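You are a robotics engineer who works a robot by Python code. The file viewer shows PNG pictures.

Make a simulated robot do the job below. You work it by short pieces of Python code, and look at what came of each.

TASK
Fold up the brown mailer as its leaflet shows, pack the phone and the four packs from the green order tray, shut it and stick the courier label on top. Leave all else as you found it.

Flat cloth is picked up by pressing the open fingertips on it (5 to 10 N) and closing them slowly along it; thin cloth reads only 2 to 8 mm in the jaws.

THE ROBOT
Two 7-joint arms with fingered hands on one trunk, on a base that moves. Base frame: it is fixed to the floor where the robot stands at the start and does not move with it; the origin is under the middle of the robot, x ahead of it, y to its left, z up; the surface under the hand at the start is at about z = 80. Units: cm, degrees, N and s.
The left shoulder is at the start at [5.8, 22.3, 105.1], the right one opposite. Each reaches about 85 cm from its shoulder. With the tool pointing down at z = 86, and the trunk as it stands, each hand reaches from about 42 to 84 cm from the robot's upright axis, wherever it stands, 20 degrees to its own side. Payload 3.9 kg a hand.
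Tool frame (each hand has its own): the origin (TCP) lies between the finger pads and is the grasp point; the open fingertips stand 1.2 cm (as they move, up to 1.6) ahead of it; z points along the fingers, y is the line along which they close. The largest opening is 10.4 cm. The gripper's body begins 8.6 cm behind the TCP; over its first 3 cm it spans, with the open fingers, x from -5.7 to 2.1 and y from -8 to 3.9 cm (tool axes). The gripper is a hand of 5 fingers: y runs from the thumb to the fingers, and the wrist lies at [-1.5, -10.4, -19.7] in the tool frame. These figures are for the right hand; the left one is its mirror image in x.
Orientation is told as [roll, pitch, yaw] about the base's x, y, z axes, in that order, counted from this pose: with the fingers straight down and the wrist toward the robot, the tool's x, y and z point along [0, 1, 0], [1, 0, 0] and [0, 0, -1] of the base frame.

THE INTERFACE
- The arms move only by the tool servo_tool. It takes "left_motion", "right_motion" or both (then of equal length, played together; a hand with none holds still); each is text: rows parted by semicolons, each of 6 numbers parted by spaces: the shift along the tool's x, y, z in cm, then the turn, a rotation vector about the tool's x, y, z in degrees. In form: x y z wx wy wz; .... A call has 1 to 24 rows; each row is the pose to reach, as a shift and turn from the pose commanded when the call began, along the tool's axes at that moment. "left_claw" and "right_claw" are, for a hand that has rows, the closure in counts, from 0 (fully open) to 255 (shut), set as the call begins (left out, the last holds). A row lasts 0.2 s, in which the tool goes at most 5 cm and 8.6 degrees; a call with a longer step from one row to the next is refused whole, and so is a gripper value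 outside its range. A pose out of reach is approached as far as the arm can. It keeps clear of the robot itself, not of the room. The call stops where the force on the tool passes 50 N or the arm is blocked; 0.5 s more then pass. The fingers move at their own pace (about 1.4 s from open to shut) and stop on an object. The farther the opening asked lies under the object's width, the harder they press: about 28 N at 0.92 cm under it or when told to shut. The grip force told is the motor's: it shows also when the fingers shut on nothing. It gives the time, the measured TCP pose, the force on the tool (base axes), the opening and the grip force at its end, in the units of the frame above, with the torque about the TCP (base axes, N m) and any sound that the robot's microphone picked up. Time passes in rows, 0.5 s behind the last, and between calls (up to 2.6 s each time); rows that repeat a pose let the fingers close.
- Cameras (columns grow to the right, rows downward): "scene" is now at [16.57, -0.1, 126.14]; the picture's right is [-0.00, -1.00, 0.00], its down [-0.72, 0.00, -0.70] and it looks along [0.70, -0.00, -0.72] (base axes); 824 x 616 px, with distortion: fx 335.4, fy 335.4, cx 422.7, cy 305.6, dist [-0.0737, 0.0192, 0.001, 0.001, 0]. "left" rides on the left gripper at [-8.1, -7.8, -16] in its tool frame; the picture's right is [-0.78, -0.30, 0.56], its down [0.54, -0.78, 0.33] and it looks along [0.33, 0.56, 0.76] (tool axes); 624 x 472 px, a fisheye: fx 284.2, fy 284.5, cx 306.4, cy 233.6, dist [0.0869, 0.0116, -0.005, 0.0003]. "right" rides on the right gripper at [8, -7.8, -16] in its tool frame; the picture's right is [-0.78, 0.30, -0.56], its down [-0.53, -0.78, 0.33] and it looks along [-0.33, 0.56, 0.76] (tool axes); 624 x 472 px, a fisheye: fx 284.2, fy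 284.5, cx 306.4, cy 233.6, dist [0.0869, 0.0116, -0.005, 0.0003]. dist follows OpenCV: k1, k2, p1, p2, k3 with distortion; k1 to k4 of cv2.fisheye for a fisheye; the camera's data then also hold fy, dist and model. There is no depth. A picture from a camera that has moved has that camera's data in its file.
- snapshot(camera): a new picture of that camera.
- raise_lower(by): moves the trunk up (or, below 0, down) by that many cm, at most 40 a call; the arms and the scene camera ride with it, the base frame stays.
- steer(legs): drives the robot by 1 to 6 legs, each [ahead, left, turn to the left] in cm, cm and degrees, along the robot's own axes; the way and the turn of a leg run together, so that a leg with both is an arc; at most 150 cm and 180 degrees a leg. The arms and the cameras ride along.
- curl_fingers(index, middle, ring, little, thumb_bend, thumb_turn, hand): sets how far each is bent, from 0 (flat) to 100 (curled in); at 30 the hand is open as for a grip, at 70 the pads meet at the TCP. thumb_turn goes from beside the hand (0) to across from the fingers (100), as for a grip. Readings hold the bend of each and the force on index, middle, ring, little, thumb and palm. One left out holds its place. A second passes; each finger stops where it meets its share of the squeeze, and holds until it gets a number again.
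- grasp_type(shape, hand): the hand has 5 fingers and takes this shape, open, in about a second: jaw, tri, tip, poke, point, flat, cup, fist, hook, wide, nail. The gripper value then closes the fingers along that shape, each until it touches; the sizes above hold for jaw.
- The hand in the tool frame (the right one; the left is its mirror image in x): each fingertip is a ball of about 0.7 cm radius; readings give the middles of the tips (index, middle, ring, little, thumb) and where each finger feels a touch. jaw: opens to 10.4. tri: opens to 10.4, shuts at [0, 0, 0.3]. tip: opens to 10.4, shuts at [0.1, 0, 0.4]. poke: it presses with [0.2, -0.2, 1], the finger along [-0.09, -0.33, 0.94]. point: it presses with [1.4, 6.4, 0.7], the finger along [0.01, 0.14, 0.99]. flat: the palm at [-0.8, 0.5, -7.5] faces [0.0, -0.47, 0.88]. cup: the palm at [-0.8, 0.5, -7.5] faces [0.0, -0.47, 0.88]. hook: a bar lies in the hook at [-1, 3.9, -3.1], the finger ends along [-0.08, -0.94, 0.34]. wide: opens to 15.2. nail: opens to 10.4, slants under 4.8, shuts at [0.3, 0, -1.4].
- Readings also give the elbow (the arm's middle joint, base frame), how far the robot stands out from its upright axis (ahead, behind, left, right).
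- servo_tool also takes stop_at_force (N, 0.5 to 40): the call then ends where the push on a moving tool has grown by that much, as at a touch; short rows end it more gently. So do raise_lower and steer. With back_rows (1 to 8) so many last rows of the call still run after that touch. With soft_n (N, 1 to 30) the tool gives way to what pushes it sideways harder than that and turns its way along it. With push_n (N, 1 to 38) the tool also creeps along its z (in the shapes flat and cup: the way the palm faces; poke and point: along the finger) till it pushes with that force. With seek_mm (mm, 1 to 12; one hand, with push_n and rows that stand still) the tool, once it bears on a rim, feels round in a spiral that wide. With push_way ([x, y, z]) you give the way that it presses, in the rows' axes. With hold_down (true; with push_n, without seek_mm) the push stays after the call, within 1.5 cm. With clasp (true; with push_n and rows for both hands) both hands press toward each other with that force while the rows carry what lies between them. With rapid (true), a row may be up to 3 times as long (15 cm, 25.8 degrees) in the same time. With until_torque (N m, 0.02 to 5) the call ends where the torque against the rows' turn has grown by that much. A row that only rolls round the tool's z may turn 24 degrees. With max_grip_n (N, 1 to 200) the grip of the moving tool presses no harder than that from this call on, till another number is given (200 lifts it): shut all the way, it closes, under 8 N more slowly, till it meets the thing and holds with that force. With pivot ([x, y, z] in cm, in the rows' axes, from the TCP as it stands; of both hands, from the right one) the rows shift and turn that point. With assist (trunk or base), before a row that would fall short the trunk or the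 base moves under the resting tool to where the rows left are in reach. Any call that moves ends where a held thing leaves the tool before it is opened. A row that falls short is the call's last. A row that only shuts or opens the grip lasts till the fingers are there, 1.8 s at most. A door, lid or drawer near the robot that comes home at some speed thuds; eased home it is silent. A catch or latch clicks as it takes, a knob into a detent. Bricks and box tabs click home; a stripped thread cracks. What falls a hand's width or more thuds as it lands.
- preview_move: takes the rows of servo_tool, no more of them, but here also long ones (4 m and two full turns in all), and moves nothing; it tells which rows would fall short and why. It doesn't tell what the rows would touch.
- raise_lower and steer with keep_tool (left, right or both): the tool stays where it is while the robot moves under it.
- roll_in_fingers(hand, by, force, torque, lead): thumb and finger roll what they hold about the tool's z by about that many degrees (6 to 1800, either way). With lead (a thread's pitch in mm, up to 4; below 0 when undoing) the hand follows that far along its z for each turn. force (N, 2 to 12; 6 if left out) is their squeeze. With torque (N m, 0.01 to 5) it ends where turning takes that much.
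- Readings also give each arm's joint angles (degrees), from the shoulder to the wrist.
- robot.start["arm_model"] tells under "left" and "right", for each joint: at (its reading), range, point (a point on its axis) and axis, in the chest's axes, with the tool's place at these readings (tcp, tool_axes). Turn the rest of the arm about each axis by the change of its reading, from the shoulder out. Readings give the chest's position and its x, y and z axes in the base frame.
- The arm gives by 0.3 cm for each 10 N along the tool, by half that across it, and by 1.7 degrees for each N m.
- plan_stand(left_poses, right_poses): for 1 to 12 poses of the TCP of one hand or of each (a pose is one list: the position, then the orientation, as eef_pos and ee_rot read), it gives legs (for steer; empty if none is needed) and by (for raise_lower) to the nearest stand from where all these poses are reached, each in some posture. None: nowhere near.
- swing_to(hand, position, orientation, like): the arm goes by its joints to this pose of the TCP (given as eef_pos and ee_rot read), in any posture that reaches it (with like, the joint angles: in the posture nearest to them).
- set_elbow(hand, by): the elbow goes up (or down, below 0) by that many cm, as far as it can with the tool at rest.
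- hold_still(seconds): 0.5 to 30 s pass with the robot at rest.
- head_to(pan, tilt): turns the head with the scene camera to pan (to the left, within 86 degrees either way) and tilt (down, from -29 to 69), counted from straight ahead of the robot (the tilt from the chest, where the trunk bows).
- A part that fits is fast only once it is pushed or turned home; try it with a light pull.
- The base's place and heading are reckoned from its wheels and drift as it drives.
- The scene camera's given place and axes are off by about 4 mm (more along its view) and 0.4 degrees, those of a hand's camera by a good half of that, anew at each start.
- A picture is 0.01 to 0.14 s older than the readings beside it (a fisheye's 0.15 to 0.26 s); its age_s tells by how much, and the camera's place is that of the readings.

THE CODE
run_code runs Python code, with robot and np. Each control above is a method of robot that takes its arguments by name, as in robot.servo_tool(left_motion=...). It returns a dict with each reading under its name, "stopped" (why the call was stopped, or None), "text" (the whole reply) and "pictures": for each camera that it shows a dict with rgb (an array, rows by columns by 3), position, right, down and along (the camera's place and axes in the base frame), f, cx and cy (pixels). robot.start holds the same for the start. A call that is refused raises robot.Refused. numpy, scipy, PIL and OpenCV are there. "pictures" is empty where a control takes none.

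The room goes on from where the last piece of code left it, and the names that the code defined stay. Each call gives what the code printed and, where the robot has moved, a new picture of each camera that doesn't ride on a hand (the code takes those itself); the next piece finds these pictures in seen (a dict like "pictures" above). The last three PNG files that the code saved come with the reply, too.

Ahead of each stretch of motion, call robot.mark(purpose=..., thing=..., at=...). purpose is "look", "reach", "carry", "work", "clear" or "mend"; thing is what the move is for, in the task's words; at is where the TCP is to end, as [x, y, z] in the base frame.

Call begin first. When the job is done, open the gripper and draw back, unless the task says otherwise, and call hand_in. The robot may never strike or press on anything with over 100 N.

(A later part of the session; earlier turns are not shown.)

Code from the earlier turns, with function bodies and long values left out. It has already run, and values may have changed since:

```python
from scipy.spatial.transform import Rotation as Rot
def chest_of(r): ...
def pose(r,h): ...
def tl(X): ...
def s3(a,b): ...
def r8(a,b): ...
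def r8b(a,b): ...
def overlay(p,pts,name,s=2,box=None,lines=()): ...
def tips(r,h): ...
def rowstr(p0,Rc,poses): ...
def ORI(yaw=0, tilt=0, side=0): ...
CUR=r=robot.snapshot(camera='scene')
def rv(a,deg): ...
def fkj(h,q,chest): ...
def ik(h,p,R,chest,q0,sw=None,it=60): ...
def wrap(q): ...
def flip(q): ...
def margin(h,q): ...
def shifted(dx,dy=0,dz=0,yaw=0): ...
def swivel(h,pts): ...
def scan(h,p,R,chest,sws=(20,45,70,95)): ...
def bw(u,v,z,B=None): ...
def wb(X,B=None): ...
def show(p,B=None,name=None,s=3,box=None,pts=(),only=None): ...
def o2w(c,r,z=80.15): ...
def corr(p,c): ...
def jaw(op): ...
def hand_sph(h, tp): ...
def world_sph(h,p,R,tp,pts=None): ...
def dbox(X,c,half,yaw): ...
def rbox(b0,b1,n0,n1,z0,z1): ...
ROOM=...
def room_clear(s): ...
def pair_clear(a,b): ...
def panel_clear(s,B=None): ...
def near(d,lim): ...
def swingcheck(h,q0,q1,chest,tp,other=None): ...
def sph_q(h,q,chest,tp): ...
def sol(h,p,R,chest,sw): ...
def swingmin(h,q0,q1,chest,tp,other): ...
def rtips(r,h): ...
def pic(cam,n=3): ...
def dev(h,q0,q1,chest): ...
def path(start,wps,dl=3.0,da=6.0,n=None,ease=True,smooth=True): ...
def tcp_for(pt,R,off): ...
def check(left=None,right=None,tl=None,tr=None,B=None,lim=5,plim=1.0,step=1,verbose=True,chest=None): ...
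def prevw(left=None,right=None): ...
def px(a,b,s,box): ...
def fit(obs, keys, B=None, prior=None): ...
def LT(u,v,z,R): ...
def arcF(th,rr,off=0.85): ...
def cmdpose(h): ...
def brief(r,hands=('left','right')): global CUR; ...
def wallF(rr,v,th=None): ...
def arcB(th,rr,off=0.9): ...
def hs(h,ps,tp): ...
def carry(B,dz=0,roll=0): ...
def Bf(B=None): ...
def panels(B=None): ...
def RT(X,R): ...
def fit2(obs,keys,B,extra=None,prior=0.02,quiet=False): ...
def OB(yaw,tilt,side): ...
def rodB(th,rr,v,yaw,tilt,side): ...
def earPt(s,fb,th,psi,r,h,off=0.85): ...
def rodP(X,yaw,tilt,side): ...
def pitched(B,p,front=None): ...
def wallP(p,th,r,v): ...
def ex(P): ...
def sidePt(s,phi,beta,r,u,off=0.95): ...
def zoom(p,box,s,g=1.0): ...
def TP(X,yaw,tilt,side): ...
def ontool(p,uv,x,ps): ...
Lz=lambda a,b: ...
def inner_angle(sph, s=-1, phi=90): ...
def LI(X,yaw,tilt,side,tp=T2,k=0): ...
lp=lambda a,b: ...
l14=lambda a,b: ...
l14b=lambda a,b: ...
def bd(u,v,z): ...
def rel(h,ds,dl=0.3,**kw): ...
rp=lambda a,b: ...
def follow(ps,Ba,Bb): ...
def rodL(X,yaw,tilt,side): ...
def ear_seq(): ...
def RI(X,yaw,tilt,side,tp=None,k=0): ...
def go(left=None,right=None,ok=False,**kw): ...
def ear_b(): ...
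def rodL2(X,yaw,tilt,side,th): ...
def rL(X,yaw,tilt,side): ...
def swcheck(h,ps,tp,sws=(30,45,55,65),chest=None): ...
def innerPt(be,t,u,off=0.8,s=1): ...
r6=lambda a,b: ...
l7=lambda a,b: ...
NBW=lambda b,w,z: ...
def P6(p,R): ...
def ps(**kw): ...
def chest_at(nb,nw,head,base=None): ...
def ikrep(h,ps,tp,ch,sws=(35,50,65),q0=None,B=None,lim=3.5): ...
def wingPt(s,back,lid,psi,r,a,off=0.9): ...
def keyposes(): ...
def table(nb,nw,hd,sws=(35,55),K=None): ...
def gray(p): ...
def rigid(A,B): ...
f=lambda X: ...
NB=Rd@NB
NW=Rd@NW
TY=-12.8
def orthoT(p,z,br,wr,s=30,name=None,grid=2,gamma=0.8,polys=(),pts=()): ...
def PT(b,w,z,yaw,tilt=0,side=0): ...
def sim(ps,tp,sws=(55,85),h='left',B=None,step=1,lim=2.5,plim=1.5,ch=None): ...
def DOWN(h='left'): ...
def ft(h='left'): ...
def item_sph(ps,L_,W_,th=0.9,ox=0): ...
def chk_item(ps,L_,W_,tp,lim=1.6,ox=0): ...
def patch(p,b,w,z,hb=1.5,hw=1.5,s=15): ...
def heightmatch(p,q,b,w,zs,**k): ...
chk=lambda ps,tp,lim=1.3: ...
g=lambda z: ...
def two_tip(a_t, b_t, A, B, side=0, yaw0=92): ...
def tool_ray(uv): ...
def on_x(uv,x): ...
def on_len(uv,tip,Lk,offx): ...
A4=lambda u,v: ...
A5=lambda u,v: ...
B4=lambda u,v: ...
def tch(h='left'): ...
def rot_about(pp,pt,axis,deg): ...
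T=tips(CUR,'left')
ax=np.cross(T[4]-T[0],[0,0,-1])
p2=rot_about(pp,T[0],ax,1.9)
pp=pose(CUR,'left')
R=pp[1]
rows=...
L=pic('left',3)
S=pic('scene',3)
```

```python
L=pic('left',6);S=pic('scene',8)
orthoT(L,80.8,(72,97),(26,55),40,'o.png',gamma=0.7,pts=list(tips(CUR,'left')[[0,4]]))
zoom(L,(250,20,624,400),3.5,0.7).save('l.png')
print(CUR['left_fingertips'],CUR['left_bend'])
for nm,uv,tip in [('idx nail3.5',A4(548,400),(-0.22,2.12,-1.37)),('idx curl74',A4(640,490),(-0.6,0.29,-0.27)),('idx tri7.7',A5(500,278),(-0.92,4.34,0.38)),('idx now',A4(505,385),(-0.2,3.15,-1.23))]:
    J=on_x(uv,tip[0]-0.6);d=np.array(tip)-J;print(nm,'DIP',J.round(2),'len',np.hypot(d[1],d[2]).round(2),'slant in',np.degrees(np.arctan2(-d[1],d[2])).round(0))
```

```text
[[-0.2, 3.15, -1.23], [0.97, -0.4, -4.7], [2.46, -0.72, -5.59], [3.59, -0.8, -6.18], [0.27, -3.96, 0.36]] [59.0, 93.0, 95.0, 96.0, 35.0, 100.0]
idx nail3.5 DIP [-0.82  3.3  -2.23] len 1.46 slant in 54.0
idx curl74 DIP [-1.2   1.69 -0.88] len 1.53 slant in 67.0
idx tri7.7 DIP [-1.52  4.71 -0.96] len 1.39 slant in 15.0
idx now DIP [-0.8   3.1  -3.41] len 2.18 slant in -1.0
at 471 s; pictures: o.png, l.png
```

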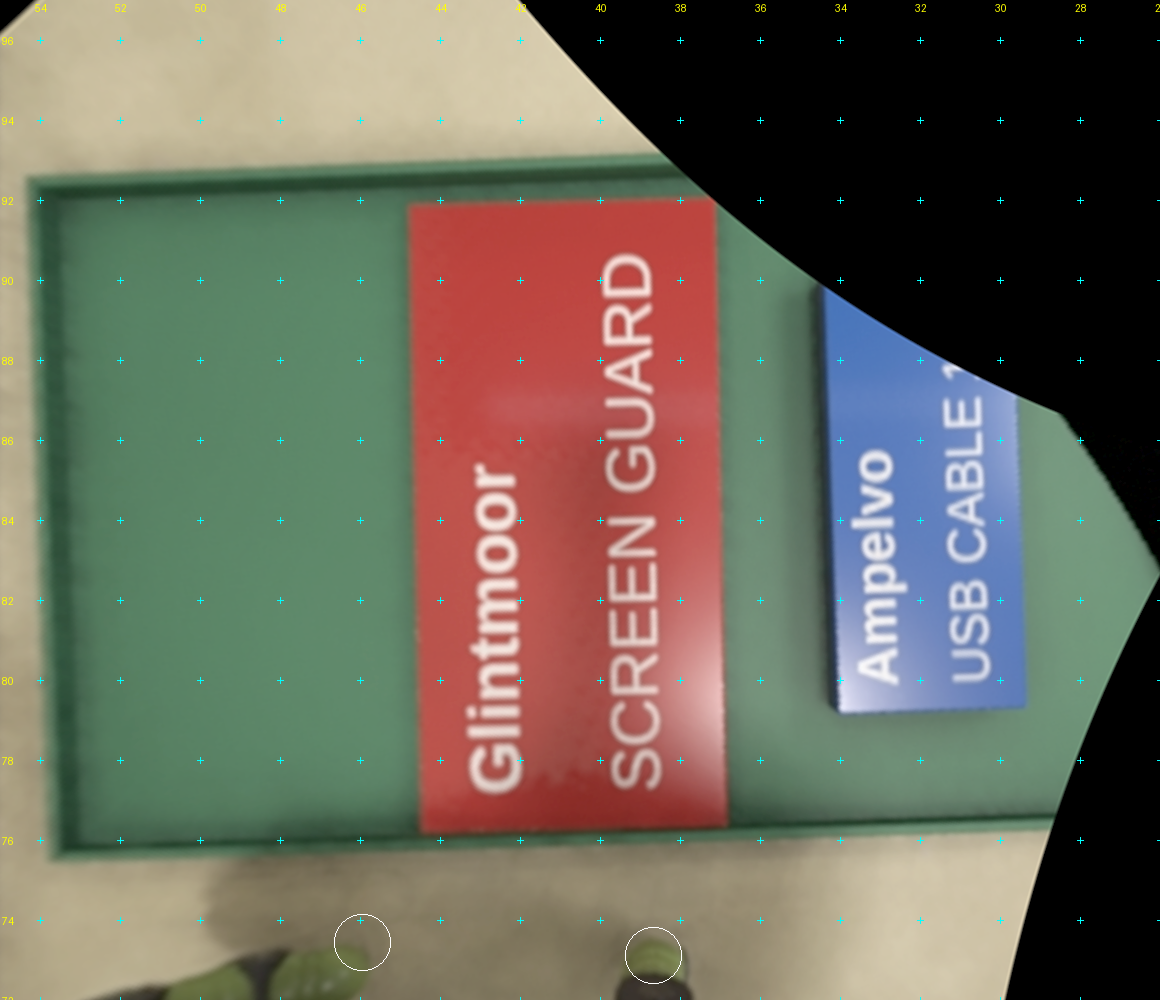

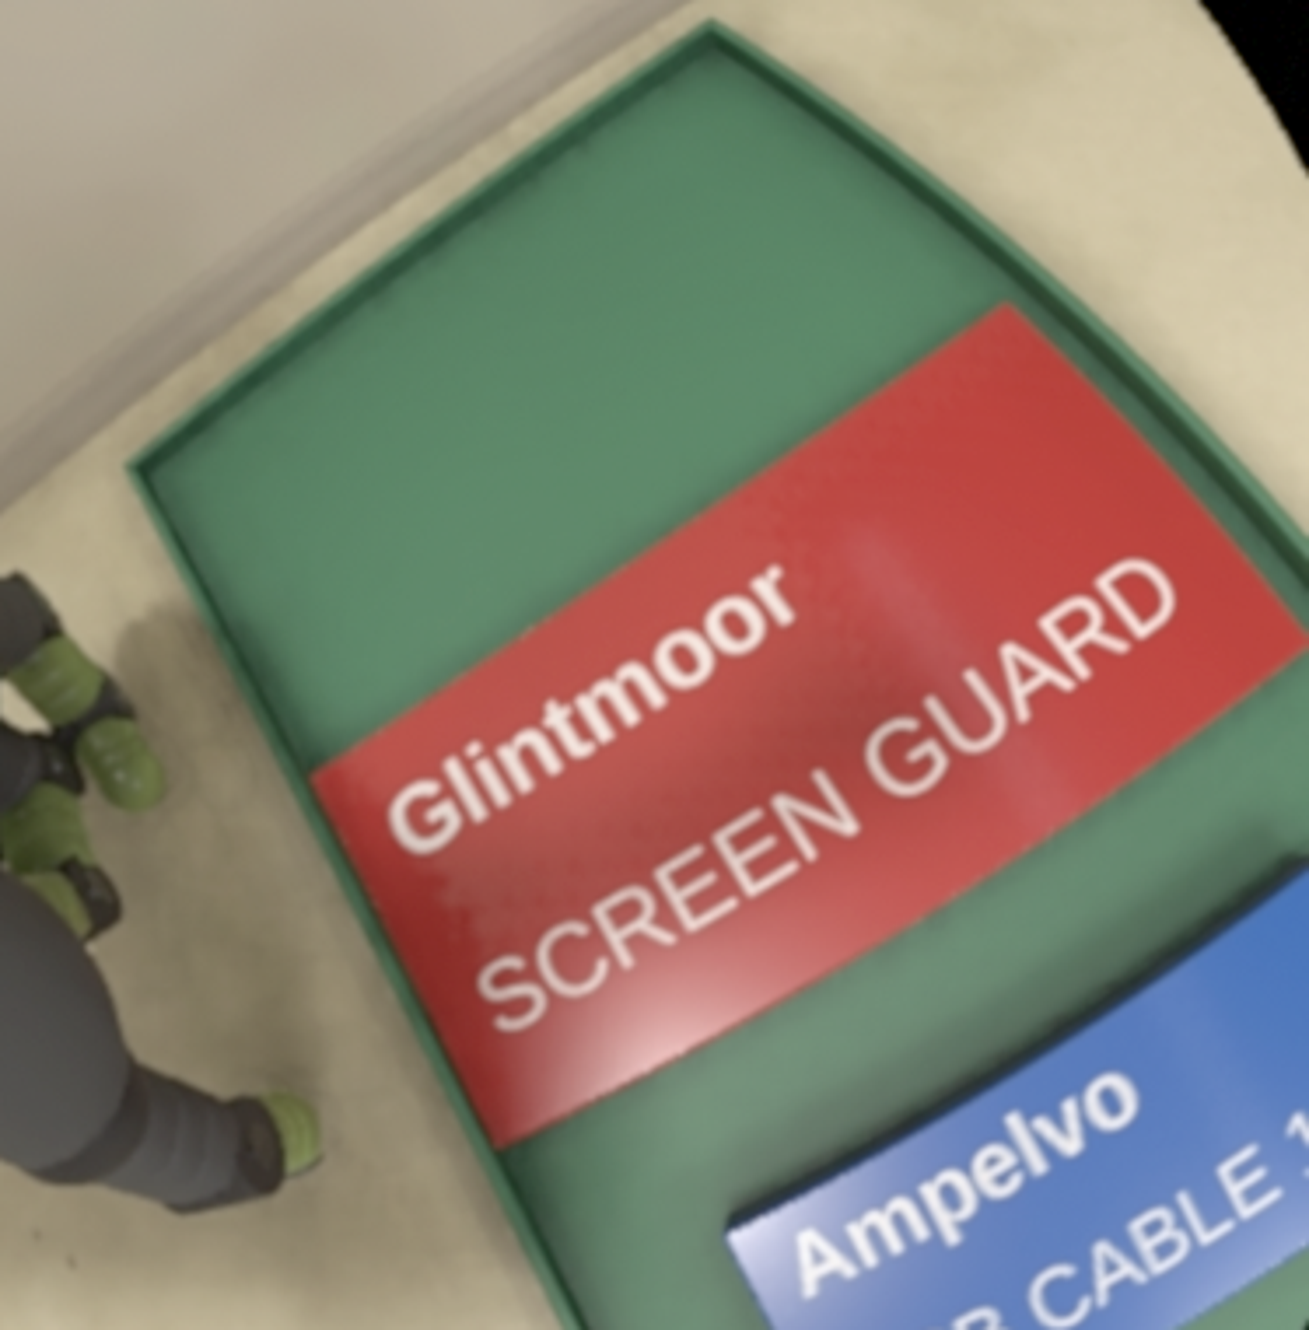

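```python
print(ROOM)
TA=np.radians(2.0)
eL=np.cos(TA)*NB+np.sin(TA)*NW; eA=np.sin(TA)*NB-np.cos(TA)*NW
O_T=NBW(75.85,53.25,0)
TR=lambda a,l,z:O_T+a*eA+l*eL+[0,0,z]
tr=lambda X:tuple(round(float(v),2) for v in ((X-O_T)@eA,(X-O_T)@eL,X[2]))
print([tr(NBW(b,w,80.8)) for b,w in [(76.2,44.5),(76.35,36.85),(91.85,44.8),(92.05,37.15),(79.2,34.1),(89.8,34.5)]])
def TH_pose(X,tilt,side=-8,yaw=92,tt=None):
    tt=np.array(CUR['left_fingertips'][4]) if tt is None else np.array(tt)
    # lean (side) first, then roll about the rim's direction
    R=ORI(TY+yaw,tilt,side)
    return (X-R@tt,R)
tt=[0.0,-3.9,0.28]
tp=np.array(CUR['left_fingertips']);tp[0]=[-0.4,3.8,0.4];tp[4]=tt
ps=[TH_pose(TR(17.2,5.8,83),8,tt=tt),TH_pose(TR(17.2,5.8,80.95),8,tt=tt),TH_pose(TR(8.3,5.8,80.95),8,tt=tt),TH_pose(TR(8.3,2,80.95),8,tt=tt),TH_pose(TR(8.3,2,81),24,tt=tt),TH_pose(TR(7.8,2,84),38,tt=tt),TH_pose(TR(7.8,0,84),38,tt=tt)]
sim(path(pose(CUR,'left'),ps,n=20,ease=False),tp,sws=(45,60,80),plim=4)
for p_ in ps: print(robot.preview_move(left_motion=rowstr(*pose(CUR,'left'),[p_]))['text'][:200])
```

```text
{'wallL': (array([ 90.52333817,  59.86999783, 125.        ]), array([125.  ,  21.25, 125.  ]), -12.8), 'wallB': (array([152.93359567, -35.05962922, 125.        ]), array([ 43.15, 100.  , 125.  ]), -12.8), 'table': (array([80.93631376, -7.69850057, 70.        ]), array([32.4 , 46.25, 10.  ]), -12.8), 'shelf': (array([104.9252961 , -13.39777377, 125.25      ]), array([ 8.75, 47.5 , 14.75]), -12.8), 'cab': (array([  3.42136116, -70.88048308,  45.        ]), array([59., 32., 45.]), -12.8), 'batt': (array([ 68.34674863, -35.61133202,  81.75      ]), array([13.5 , 15.75,  1.75]), -12.8), 'jig': (array([ 49.24802317, -30.50878836,  81.5       ]), array([ 4.25, 12.5 ,  1.5 ]), -12.8), 'printer': (array([100.83570801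, -20.11302094,  83.5       ]), array([5.3, 5.9, 3.6]), 14.1), 'label': (array([ 97.75615625, -21.01448051,  87.69761672]), array([5.2, 3.7, 0.3]), 14.1), 'tub': (array([ 21.39874298, -58.5490908 ,  93.        ]), array([12.5, 10. ,  3.3]), -12.8), 'table2': (array([-41.0466957 , -67.97061979,  40.        ]), array([31., 26., 43.]), -12.8)}
[(8.76, 0.04, 80.8), (16.41, -0.07, 80.8), (9.01, 15.7, 80.8), (16.66, 15.64, 80.8), (19.26, 2.68, 80.8), (19.23, 13.29, 80.8)]
0 (76.5, 41.7, 82.6) d53  | 45: J6:8  | 60: J6:11  | 80: J6:19   [45, 68, -43, 72, 44, -96, 111]
1 (79.1, 41.0, 83.3) d55  | 45: J6:10  | 60: J6:13  | 80: J6:19   [54, 65, -52, 67, 41, -96, 112]
2 (80.9, 40.4, 83.7) d56  | 45: J6:12  | 60: J6:14  | 80: J6:19   [59, 62, -56, 64, 37, -96, 113]
3 (81.9, 40.1, 83.8) d56  | 45: J6:13  | 60: J6:14  | 80: J6:19  {'flap': (3.0, 48)} [60, 60, -58, 63, 33, -96, 115]
4 (82.1, 40.1, 83.1) d56  | 45: J6:14  | 60: J6:15  | 80: J6:19  {'lid': (2.9, 48), 'flap': (2.0, 48), 'wingL': (3.4, 48)} [59, 59, -58, 62, 30, -96, 117]
5 (82.1, 40.3, 81.8) d56  | 45: J6:16  | 60: J6:17  | 80: J6:20  {'lid': (2.5, 48), 'flap': (2.3, 48), 'wingL': (2.8, 48)} [57, 58, -57, 61, 29, -95, 117]
6 (82.1, 42.1, 81.8) d57  | 45: J6:18  | 60: J6:19  | 80: J6:22   [56, 59, -56, 60, 29, -93, 115]
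7 (82.0, 44.9, 81.8) d57  | 45: J6:21  | 60: J6:22  | 80: J6:25   [54, 60, -53, 57, 29, -90, 113]
8 (81.9, 47.6, 81.8) d58  | 45: J6:25  | 60: J6:25  | 80: J6:28   [53, 61, -52, 54, 28, -87, 110]
9 (81.8, 49.0, 81.8) d58  | 45: J6:26  | 60: J6:27  | 80: J6:30   [53, 62, -50, 53, 28, -85, 109]
10 (79.4, 49.0, 81.8) d56  | 45: J6:22  | 60: J6:23  | 80: J6:27   [44, 65, -42, 62, 28, -88, 111]
11 (78.0, 48.9, 81.8) d55  | 45: J6:20  | 60: J6:21  | 80: J6:24   [38, 67, -38, 67, 26, -91, 112]
12 (78.0, 48.8, 81.9) d55  | 45: J6:20  | 60: J6:20  | 80: J6:22   [38, 65, -39, 68, 22, -93, 113]
13 (78.0, 48.6, 82.2) d54  | 45: J6:19  | 60: J6:18  | 80: J6:20   [39, 64, -41, 68, 18, -95, 114]
14 (78.0, 48.5, 82.6) d54  | 45: J6:19  | 60: J6:17  | 80: J6:18   [40, 63, -42, 68, 14, -97, 115]
15 (78.0, 48.5, 83.1) d54  | 45: J6:18  | 60: J6:16  | 80: J6:16   [40, 62, -44, 68, 10, -99, 115]
16 (78.0, 48.5, 84.4) d54  | 45: J6:17  | 60: J6:14  | 80: J6:13  {'lid': (3.1, 48), 'flap': (3.8, 48), 'wingL': (3.1, 48)} [41, 62, -45, 69, 6, -102, 114]
17 (78.0, 48.5, 85.9) d54  | 45: J6:16  | 60: J6:12  | 80: J6:11  {'lid': (2.2, 48), 'flap': (3.0, 48), 'wingL': (2.1, 48)} [42, 61, -46, 69, 3, -104, 113]
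18 (78.0, 48.4, 86.6) d54  | 45: J6:16  | 60: J6:12  | 80: J6:9  {'lid': (1.4, 48), 'flap': (2.6, 48), 'wingL': (1.3, 48)} [43, 60, -47, 69, -1, -106, 113]
19 (76.0, 48.4, 86.6) d52  | 45: J6:14  | 60: J6:9  | 80: J6:7  {'lid': (1.8, 48), 'flap': (3.1, 48), 'wingL': (1.3, 48)} [36, 62, -42, 75, -2, -108, 113]
every row is in reach
left fingertips at the last pose, as now bent (base frame): [[89.4, 23.8, 85.6], [87.3, 20.1, 88.3], [85.5, 20.0, 88.8], [84.3, 20.1, 89.3], [88.0, 17.0, 82.9]]
every row is in reach
left fingertips at the last pose, as now bent (base frame): [[89.4, 23.8, 83.5], [87.3, 20.1, 86.2], [85.5, 20.0, 86.8], [84.3, 20.1, 87.3], [88.0, 17.0, 80.8]]
every row is in reach
left fingertips at the last pose, as now bent (base frame): [[91.1, 32.5, 83.5], [88.9, 28.8, 86.2], [87.2, 28.8, 86.7], [86.0, 28.8, 87.3], [89.7, 25.8, 80.8]]
every row is in reach
left fingertips at the last pose, as now bent (base frame): [[87.4, 33.2, 83.5], [85.2, 29.5, 86.2], [83.4, 29.5, 86.8], [82.2, 29.5, 87.3], [85.9, 26.5, 80.8]]
every row is in reach
left fingertips at the last pose, as now bent (base frame): [[87.2, 32.3, 85.4], [84.9, 28.0, 86.8], [83.1, 27.8, 87.2], [81.9, 27.8, 87.7], [85.9, 26.5, 80.8]]
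every row is in reach
left fingertips at the last pose, as now bent (base frame): [[87.0, 31.6, 89.6], [84.7, 27.1, 90.0], [82.9, 26.8, 90.2], [81.7, 26.7, 90.6], [86.0, 27.1, 83.9]]
every row is in reach
left fingertips at the last pose, as now bent (base frame): [[85.1, 31.9, 89.6], [82.7, 27.5, 90.0], [81.0, 27.2, 90.2], [79.7, 27.0, 90.6], [84.1, 27.4, 83.8]]
at 471 s; pictures: scene
```

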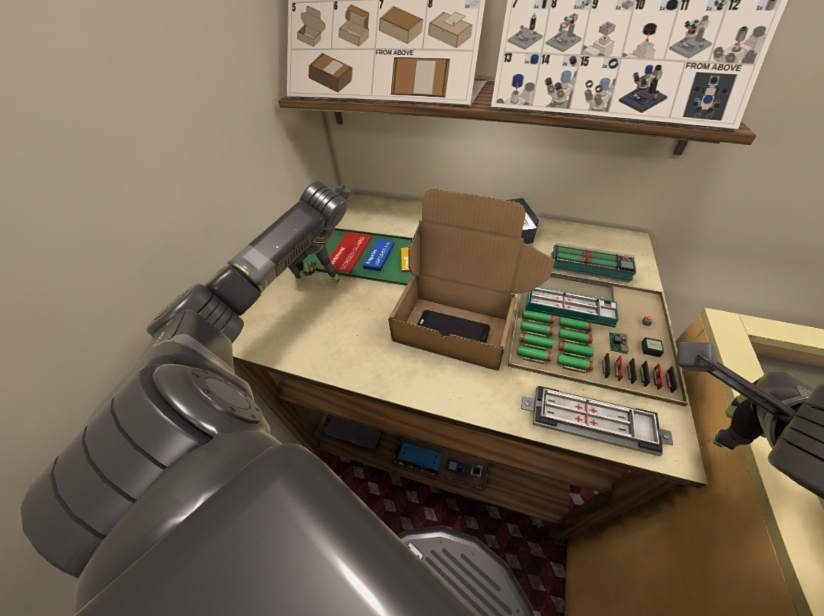

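```python
robot.mark(purpose='mend',thing='red screen guard pack (slide it to the rim to lift an edge)',at=TH_pose(TR(17.3,5.8,80.9),9,-2,tt=[-0.15,-5.6,0.18])[0].round(1).tolist())
r=robot.curl_fingers(hand='left',index=90,thumb_bend=33);brief(r,['left']);print(CUR['left_fingertips'],CUR['left_bend'])
tt=np.array([-0.1,-5.6,0.18])
p0=pose(CUR,'left')
ps=path(p0,[(p0[0]+[0,0,1.3]+0.8*NB,p0[1]),TH_pose(TR(17.0,4.5,83.3),9,-2,tt=tt),TH_pose(TR(17.35,5.8,82.2),9,-2,tt=tt)])
sim(ps,rtips(CUR,'left'),sws=(45,60,80),plim=3,step=2)
r=go(left=ps);print(CUR['left_fingertips'],CUR['left_bend'],tr(tips(CUR,'left')[4]))
L=pic('left',3);zoom(L,(150,130,520,440),4,0.7).save('l.png');orthoT(L,80.8,(74,90),(28,46),55,'o.png',gamma=0.7,pts=list(tips(CUR,'left')[[4]]))
```

```text
t 472.7 stopped: None
left [80.91, 25.34, 81.24] [0.3, 8.8, 78.5] F [-0.08, 0.2, -0.16] op 5.57 g 0.2 ff [0.0, 0.0, 0.1, 0.0, 0.1, 0.0] q [22, 60, -5, 77, 31, -104, 100] sw 61 {'table': 1.1}
[[-0.81, 1.15, -2.04], [0.97, -0.4, -4.7], [2.46, -0.72, -5.59], [3.59, -0.8, -6.18], [0.77, -5.38, 0.23]] [76.0, 93.0, 95.0, 96.0, 34.0, 100.0]
0 (74.3, 42.6, 82.6) d52  | 45: J6:6  | 60: J6:10  | 80: J6:18   [37, 71, -34, 75, 48, -97, 109]
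2 (78.6, 42.2, 84.2) d55  | 45: J6:8  | 60: J6:10  | 80: J6:15   [55, 64, -53, 67, 37, -100, 111]
4 (82.0, 41.6, 83.2) d58  | 45: J6:14  | 60: J6:15  | 80: J6:18   [63, 56, -61, 54, 31, -97, 110]
t 474.3 stopped: None
left [89.04, 22.51, 83.22] [-1.8, -8.7, 79.0] F [0.3, 0.1, 0.3] op 4.31 g 0.1 ff [0.1, 0.0, 0.1, 0.0, 0.0, 0.0] q [49, 49, -27, 55, 6, -101, 98] sw 54 {'table': 1.3}
[[-0.62, -0.92, -3.26], [0.97, -0.4, -4.7], [2.46, -0.72, -5.59], [3.59, -0.8, -6.18], [0.87, -5.44, 0.28]] [86.0, 93.0, 95.0, 96.0, 35.0, 100.0] (17.14, 4.7, 82.09)
at 474 s; pictures: scene, l.png, o.png
```

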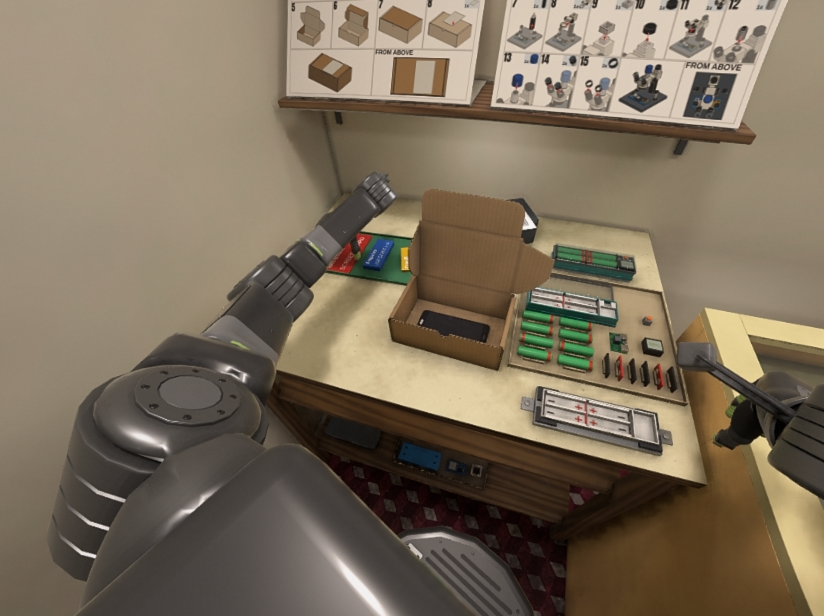

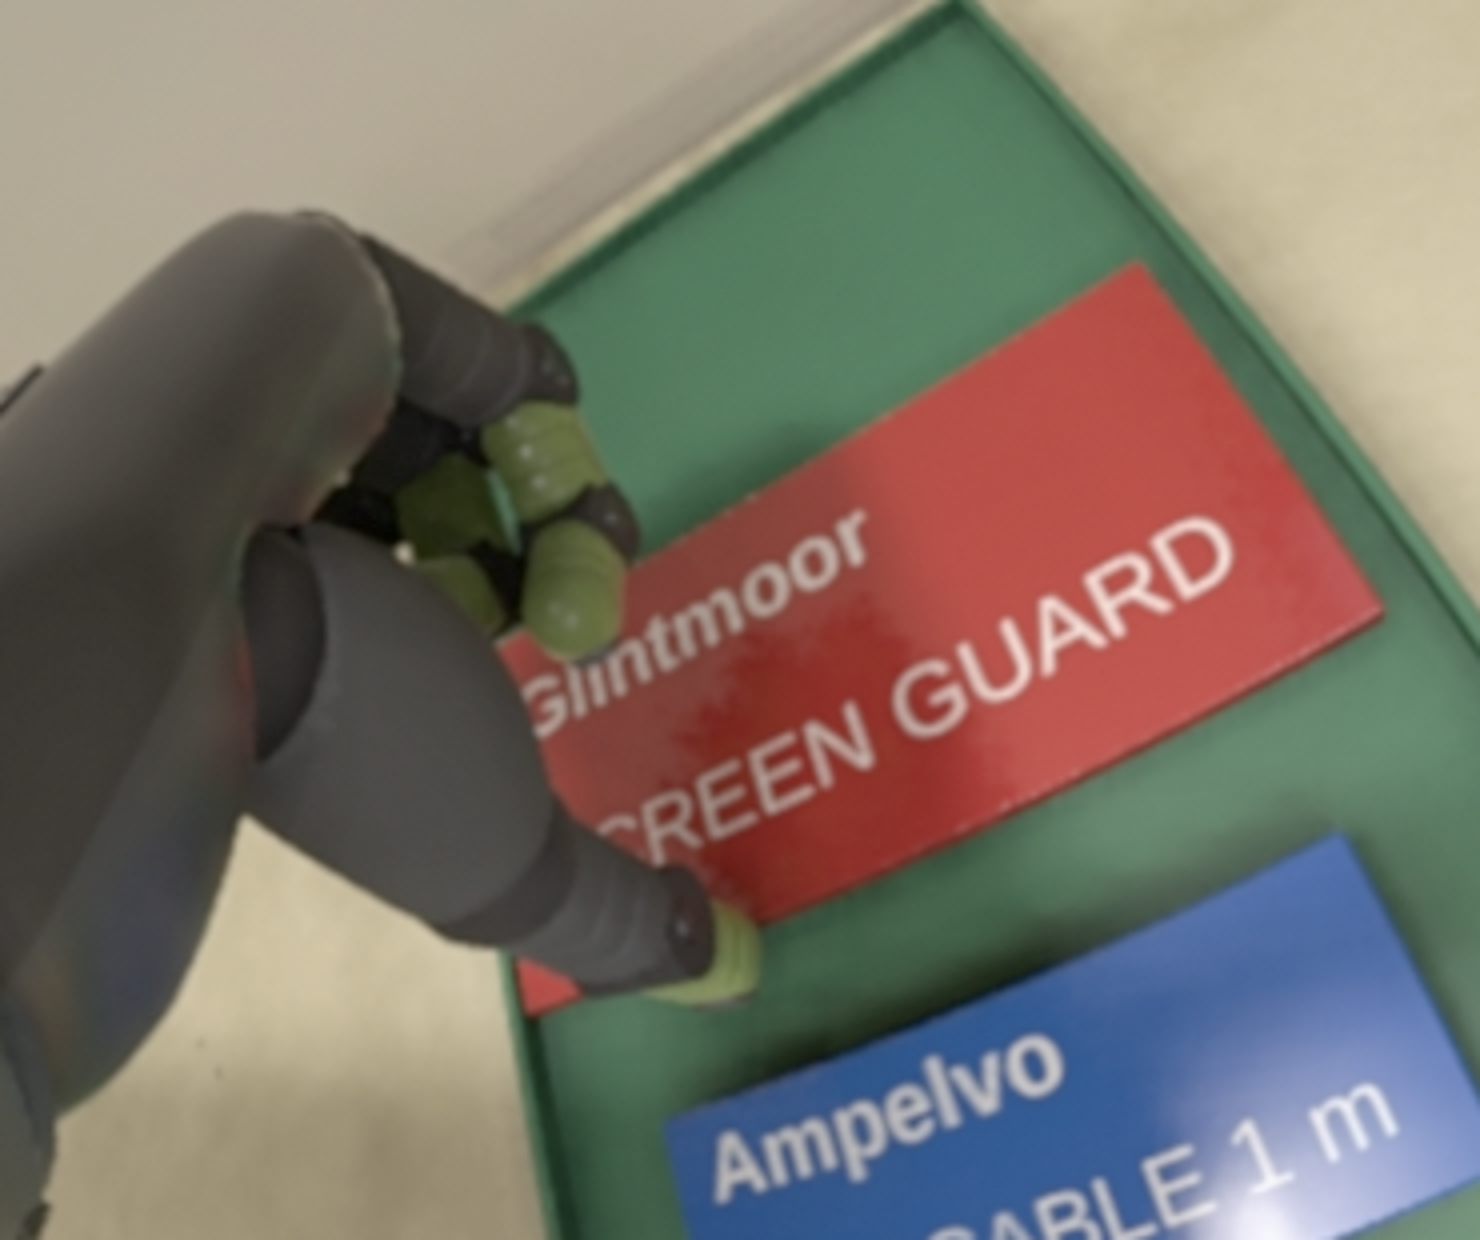

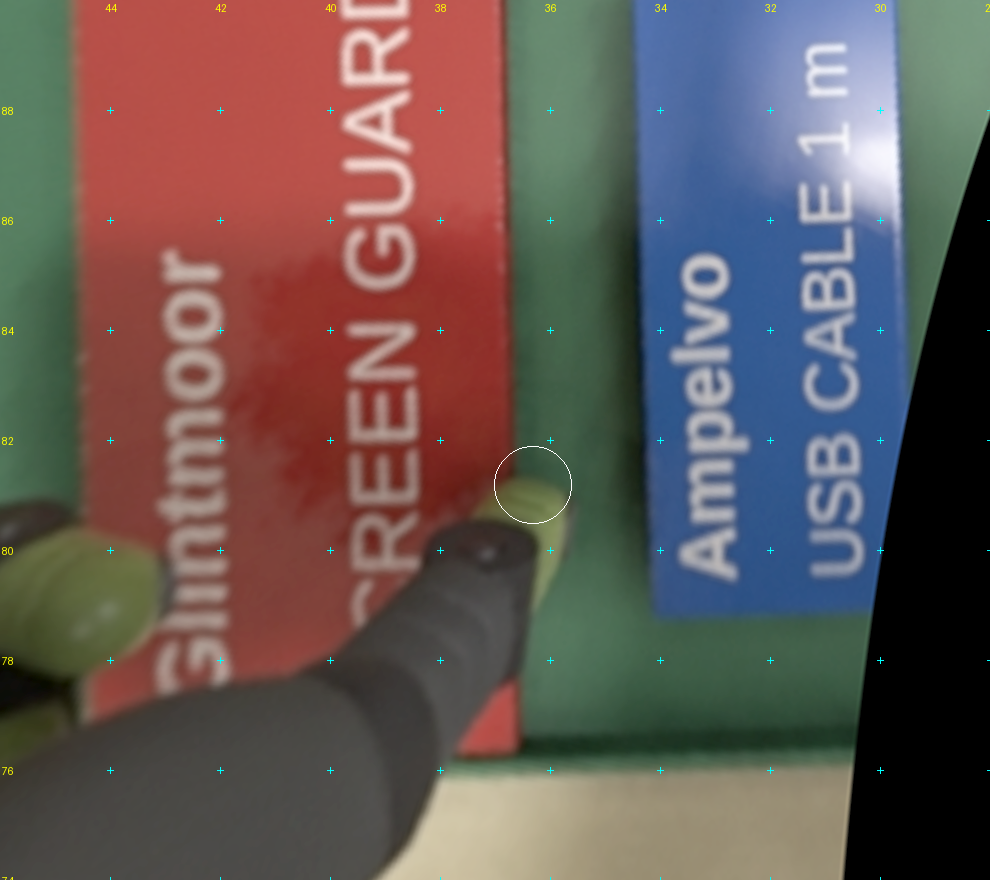

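```python
r=robot.curl_fingers(hand='left',index=95);brief(r,['left']);print(CUR['left_fingertips'],CUR['left_bend'])
r=go(left=path(pose(CUR,'left'),[TH_pose(TR(17.6,5.8,81.5),-7,-2)],n=5));print(tr(tips(CUR,'left')[4]))
r=go(left=path(pose(CUR,'left'),[TH_pose(TR(17.6,5.8,80.5),-7,-2)],n=6,ease=False),stop_at_force=1.5);print(tr(tips(CUR,'left')[4]));tch();print(CUR['left_fingertips'])
```

```text
t 475.6 stopped: None
left [89.1, 22.32, 83.26] [-2.0, -8.9, 79.0] F [-0.19, -0.09, 0.09] op 5.18 g 0.1 ff [0.0, 0.1, 0.0, 0.0, 0.0, 0.0] q [49, 48, -27, 55, 6, -101, 98] sw 54 {'table': 1.4}
[[-0.54, -1.31, -4.87], [0.97, -0.4, -4.7], [2.46, -0.72, -5.59], [3.59, -0.8, -6.18], [0.87, -5.44, 0.28]] [95.0, 93.0, 95.0, 96.0, 35.0, 100.0]
t 477.2 stopped: None
left [90.04, 21.99, 81.1] [-2.2, 6.7, 79.2] F [-0.1, -0.2, -0.3] op 5.23 g 0.0 ff [0.0, 0.0, 0.1, 0.0, 0.1, 0.1] q [51, 48, -19, 46, 16, -94, 92] sw 47 {'table': 0.7}
(17.58, 5.8, 81.42)
t 479.0 stopped: stopped in row 6 (left hand): the force on the tool changed by as much as was asked; the commanded pose now lies on the row's line, as far along as the tool got
left [90.18, 21.94, 80.49] [-2.2, 7.5, 79.3] F [1.1, -0.6, 1.6] op 5.26 g 0.6 ff [0.0, 0.0, 0.0, 0.0, 1.6, 0.1] q [51, 48, -19, 45, 16, -93, 92] sw 47 {'table': 0.1}
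  > left_touch: [-, -, -, -, [1.29, -5.16, 0.73]]
(17.39, 5.51, 80.84)
4 touch (82.04, 36.1, 80.39) rel (0.04, 0.01, -0.44) below horiz 85.0 F 1.6
[[-0.52, -1.13, -4.96], [0.97, -0.4, -4.7], [2.46, -0.72, -5.59], [3.59, -0.8, -6.18], [1.31, -5.23, 0.29]]
at 479 s; pictures: scene
```

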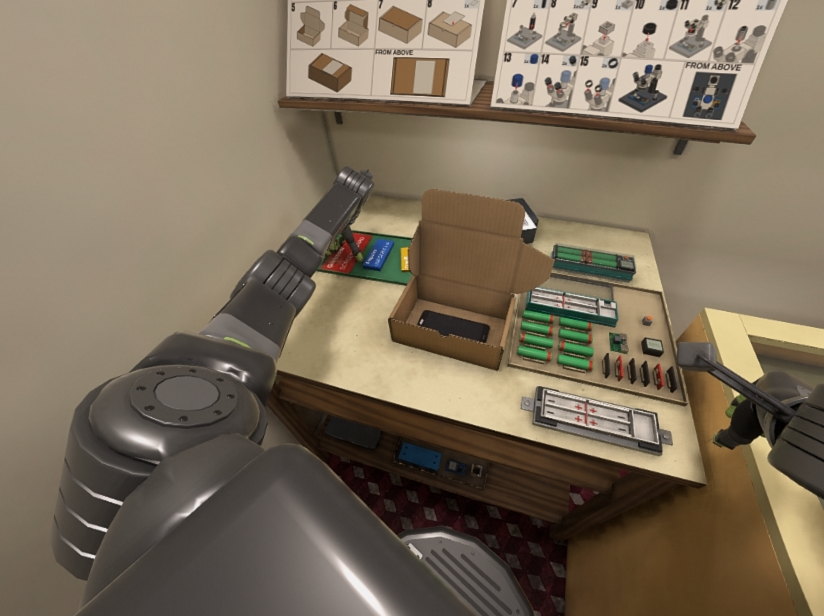

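```python
pp=pose(CUR,'left');T4=tips(CUR,'left')[4]
ps=[(pp[0]+[0,0,0.12]-eA*0.15,pp[1])]+path((pp[0]+[0,0,0.12]-eA*0.15,pp[1]),[(pp[0]+[0,0,0.12]-eA*9.6+eL*0.5,pp[1])],n=14,ease=False)
robot.mark(purpose='work',thing='red screen guard pack (slide it to the rim)',at=ps[-1][0].round(1).tolist())
r=go(left=ps,keep=True,stop_at_force=2.0);print(tr(tips(CUR,'left')[4]));tch();print(CUR['left_fingertips'])
L=pic('left',3);zoom(L,(150,100,560,440),3.5,0.7).save('l.png');orthoT(L,80.8,(72,96),(32,58),42,'o.png',gamma=0.7,pts=list(tips(CUR,'left')[[4]]))
```

```text
t 484.1 stopped: stopped in row 15 (left hand): the force on the tool changed by as much as was asked; the commanded pose now lies on the row's line, as far along as the tool got
left [92.46, 31.42, 80.56] [-1.9, 7.3, 79.3] F [0.3, 0.7, -0.1] op 5.44 g 0.0 ff [0.1, 0.0, 0.1, 0.0, 0.0, 0.0] q [70, 47, -19, 9, 6, -72, 78] sw 36 {'wallL': 1.4, 'table': 0.5}
(8.15, 5.78, 81.22)
[[-0.52, -1.13, -4.96], [0.97, -0.4, -4.7], [2.46, -0.72, -5.59], [3.59, -0.8, -6.18], [1.5, -5.77, 0.02]]
at 484 s; pictures: scene, l.png, o.png
```

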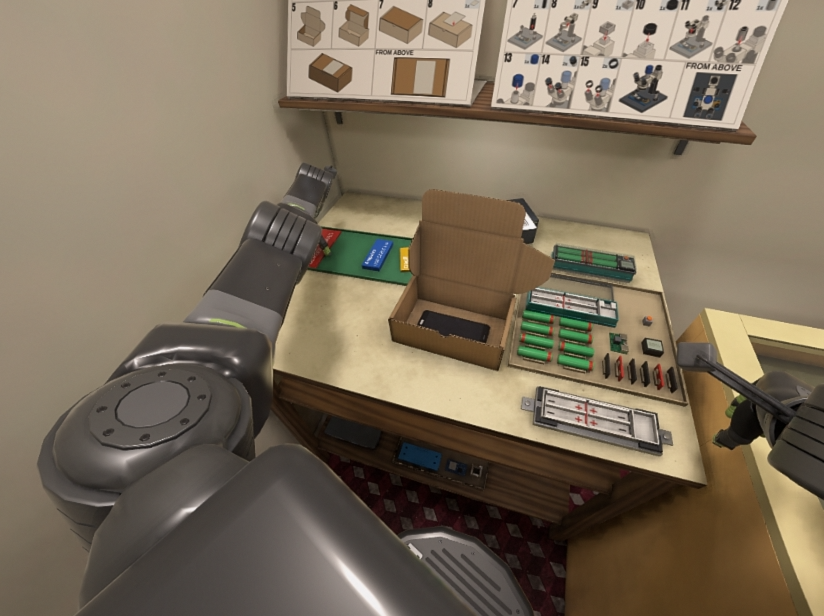

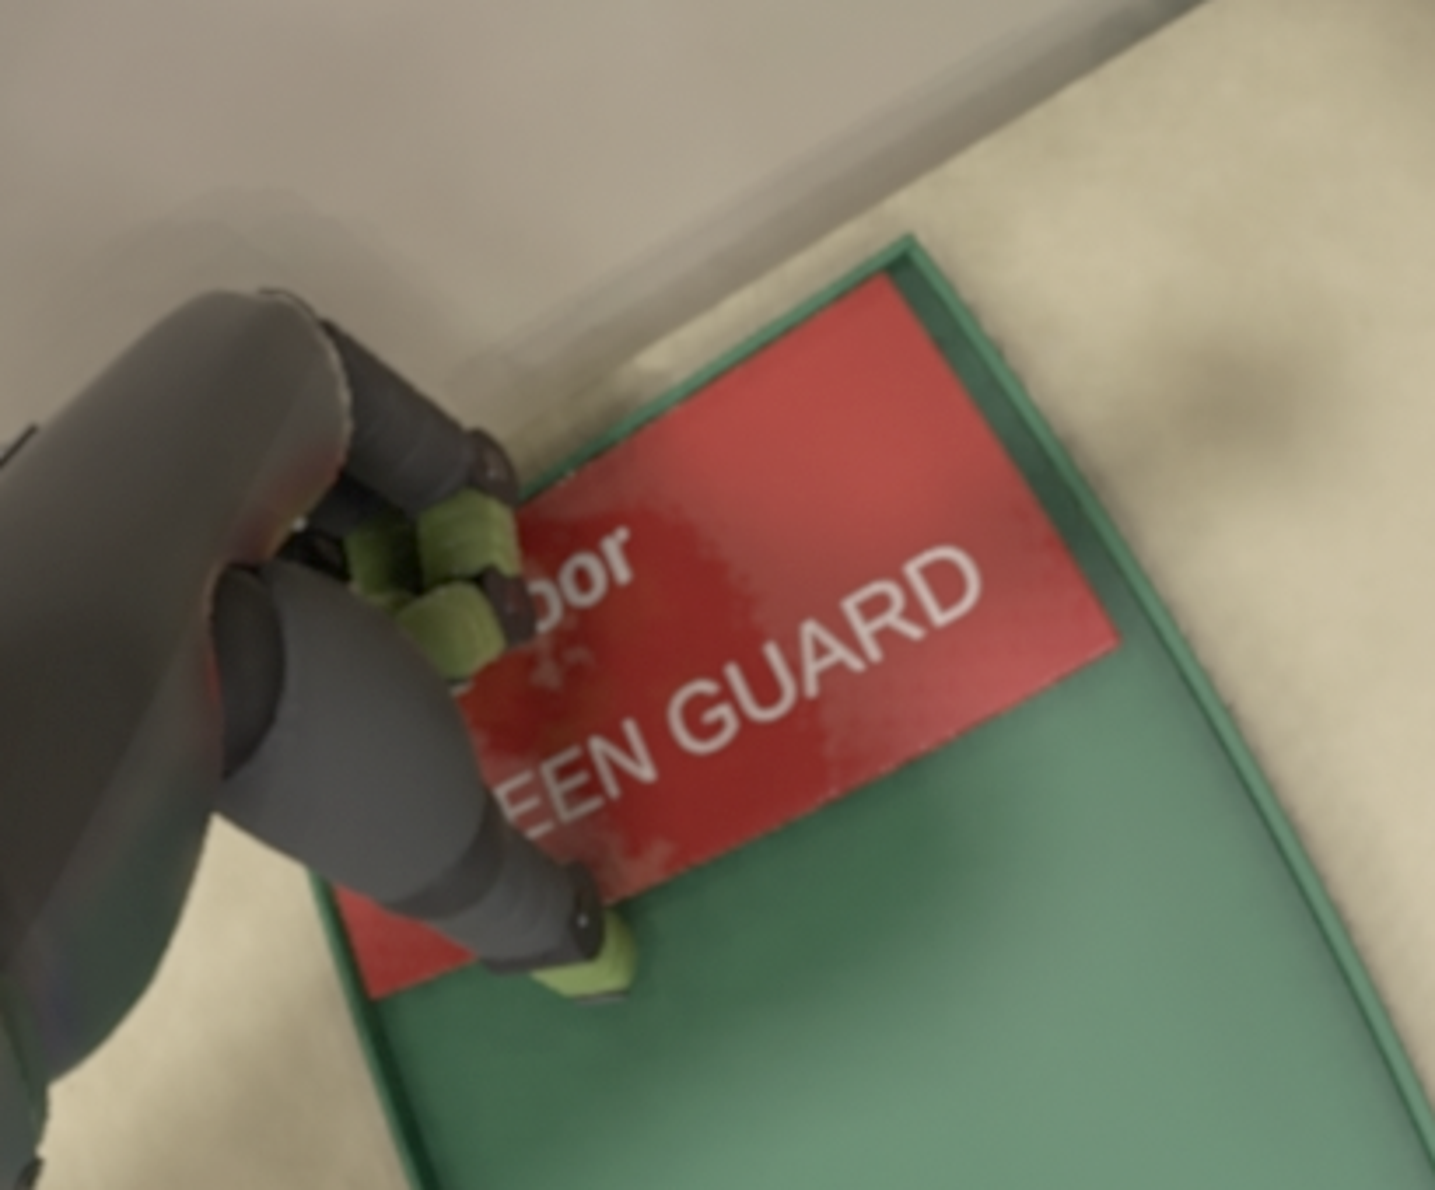

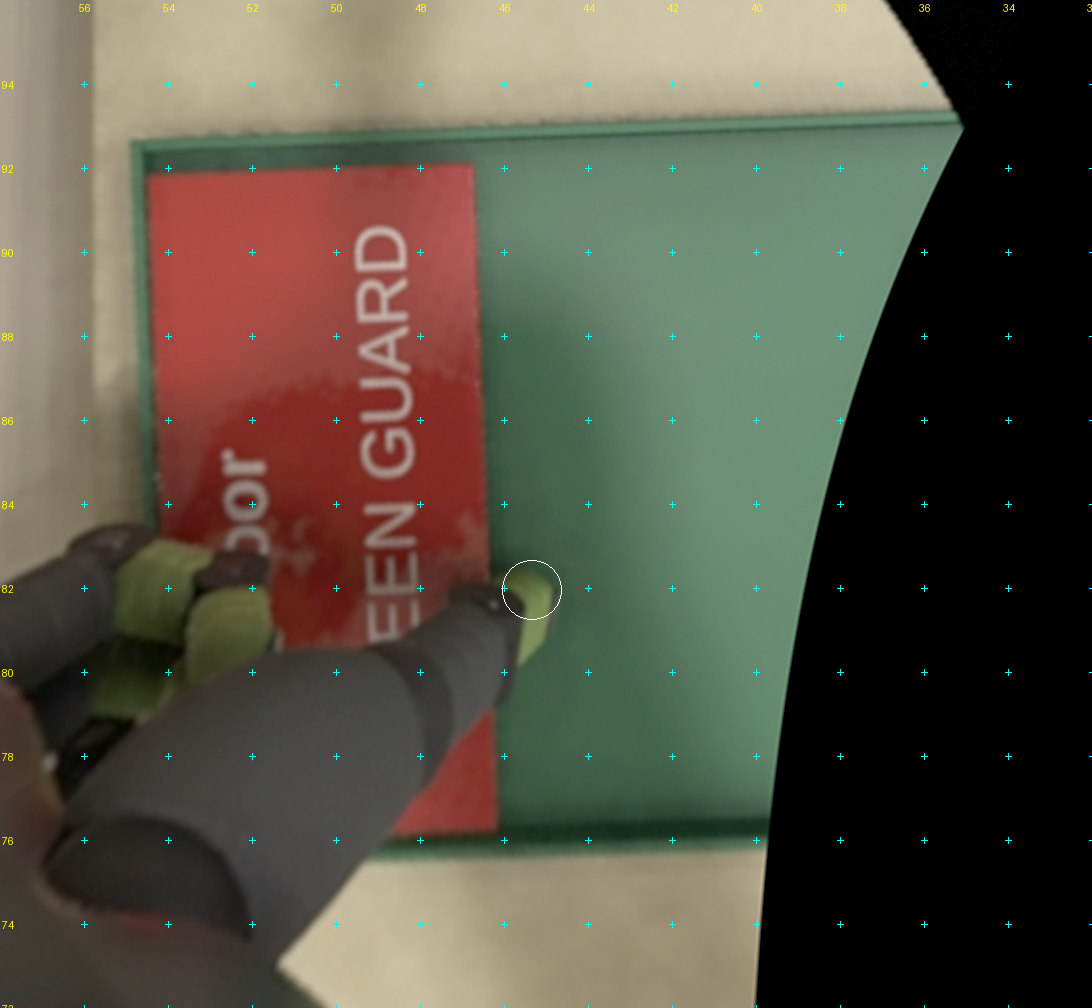

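```python
pp=pose(CUR,'left')
r=go(left=path(pp,[(pp[0]+eA*0.7-eL*3.0+[0,0,0.1],pp[1])],n=4));print(CUR['left_fingertips'][4],CUR['left_bend'],tr(tips(CUR,'left')[4]))
r=robot.curl_fingers(hand='left',thumb_bend=33,thumb_turn=100);brief(r,['left']);print(CUR['left_fingertips'][4],CUR['left_bend'],tr(tips(CUR,'left')[4]))
r=robot.hold_still(seconds=0.6);brief(r,['left']);print(CUR['left_fingertips'][4],CUR['left_bend'],tr(tips(CUR,'left')[4]))
```

```text
t 485.4 stopped: None
left [89.21, 31.17, 80.74] [-2.1, 7.3, 79.3] F [0.3, 0.3, -0.3] op 5.3 g 0.1 ff [0.0, 0.0, 0.1, 0.0, 0.0, 0.0] q [45, 53, -7, 43, 14, -88, 83] sw 44 {'wallL': 2.3, 'table': 0.5}
[0.81, -5.58, 0.22] [95.0, 93.0, 95.0, 96.0, 32.0, 100.0] (8.84, 3.33, 81.2)
t 486.2 stopped: None
left [89.24, 31.18, 80.76] [-2.0, 7.3, 79.4] F [0.09, 0.08, -0.12] op 5.28 g 0.1 ff [0.0, 0.1, 0.0, 0.1, 0.1, 0.0] q [45, 53, -7, 43, 14, -88, 83] sw 44 {'wallL': 2.3, 'table': 0.4}
[0.02, -5.55, 0.27] [95.0, 93.0, 95.0, 96.0, 33.0, 99.0] (8.8, 4.16, 81.2)
t 486.8 stopped: None
left [89.24, 31.17, 80.75] [-2.0, 7.3, 79.4] F [0.36, 0.07, 0.1] op 5.28 g 0.1 ff [0.0, 0.0, 0.0, 0.1, 0.0, 0.0] q [45, 53, -7, 43, 14, -88, 83] sw 44 {'wallL': 2.3, 'table': 0.4}
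[0.02, -5.55, 0.27] [95.0, 93.0, 95.0, 96.0, 33.0, 99.0] (8.81, 4.16, 81.19)
at 487 s; pictures: scene
```

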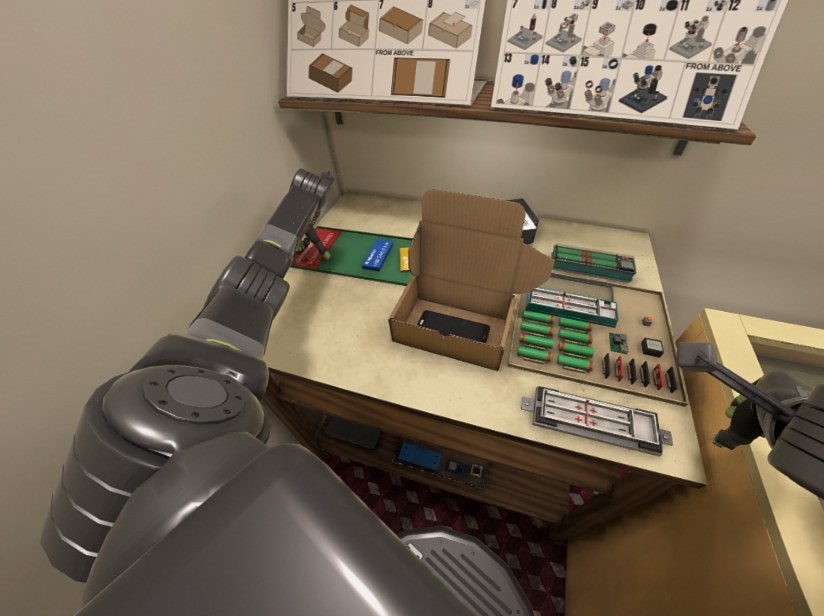

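```python
O_T=O_T-0.55*eA
tt=np.array([-0.08,-2.73,-1.48])
p0=pose(CUR,'left');p1=TH_pose(TR(9.3,1.6,82.3),8,-2,tt=tt)
ps=path(p0,[(p0[0]+[0,0,1.0]+0.8*eA,p0[1]),p1],n=7)
tp=np.array(CUR['left_fingertips']);tp[0]=[-0.22,2.4,-1.37];tp[4]=tt
sim(ps+[TH_pose(TR(8.3,1.2,81.1),26,-2,tt=tt),TH_pose(TR(6.6,1.2,85.5),20,-2,tt=tt),TH_pose(TR(6.6,-0.5,85.5),20,-2,tt=tt)],tp,sws=(45,60,80),plim=4,step=1)
robot.mark(purpose='reach',thing='red screen guard pack (its right edge)',at=p1[0].round(1).tolist())
r=go(left=ps,left_claw=165);print(CUR['left_fingertips'],CUR['left_bend'],tr(tips(CUR,'left')[4]))
L=pic('left',3);zoom(L,(150,130,520,440),4,0.7).save('l.png');orthoT(L,80.75,(72,86),(40,58),60,'o.png',gamma=0.7,pts=list(tips(CUR,'left')[[4]]))
```

```text
0 (80.2, 49.5, 81.6) d60  | 45: J6:25 {'wallL': 1.6} | 60: J6:27 {'wallL': 1.6} | 80: J6:32 {'wallL': 1.6}  [58, 64, -52, 45, 46, -83, 96]
1 (80.1, 49.1, 81.8) d59  | 45: J6:24 {'wallL': 2.1} | 60: J6:26 {'wallL': 2.1} | 80: J6:31 {'wallL': 2.1}  [57, 65, -52, 47, 44, -84, 98]
2 (79.8, 48.6, 81.7) d59  | 45: J6:22  | 60: J6:24  | 80: J6:29   [55, 65, -50, 51, 41, -86, 100]
3 (79.3, 48.2, 81.7) d58  | 45: J6:20  | 60: J6:22  | 80: J6:26   [52, 65, -49, 55, 37, -89, 103]
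4 (78.7, 47.8, 81.5) d57  | 45: J6:18  | 60: J6:20  | 80: J6:24   [49, 65, -47, 58, 34, -91, 106]
5 (78.2, 47.6, 81.4) d56  | 45: J6:17  | 60: J6:18  | 80: J6:22   [47, 65, -46, 61, 31, -93, 107]
6 (77.7, 47.5, 81.2) d56  | 45: J6:16  | 60: J6:17  | 80: J6:21   [45, 64, -44, 63, 29, -94, 109]
7 (77.2, 48.7, 81.0) d56  | 45: J6:17  | 60: J6:15  | 80: J6:15   [43, 59, -47, 61, 11, -100, 112]
8 (77.2, 50.3, 85.0) d55  | 45: J6:15  | 60: J6:14  | 80: J6:15   [45, 65, -44, 66, 18, -100, 107]
9 (75.5, 50.3, 85.0) d54  | 45: J6:13  | 60: J6:11  | 80: J6:13   [38, 67, -38, 71, 18, -102, 108]
t 488.7 stopped: None
left [86.27, 29.2, 81.18] [-2.1, -8.1, 79.4] F [0.6, 0.7, 0.1] op 3.67 g 0.2 ff [0.0, 0.0, 0.0, 0.0, 0.0, 0.1] q [33, 53, -11, 64, 6, -98, 95] sw 54 {'table': 1.6}
[[-0.19, 2.5, -1.3], [0.97, -0.4, -4.7], [2.46, -0.72, -5.59], [3.61, -0.88, -6.11], [-0.03, -2.59, -1.55]] [67.0, 93.0, 95.0, 96.0, 46.0, 100.0] (9.09, 1.59, 82.35)
at 489 s; pictures: scene, l.png, o.png
```

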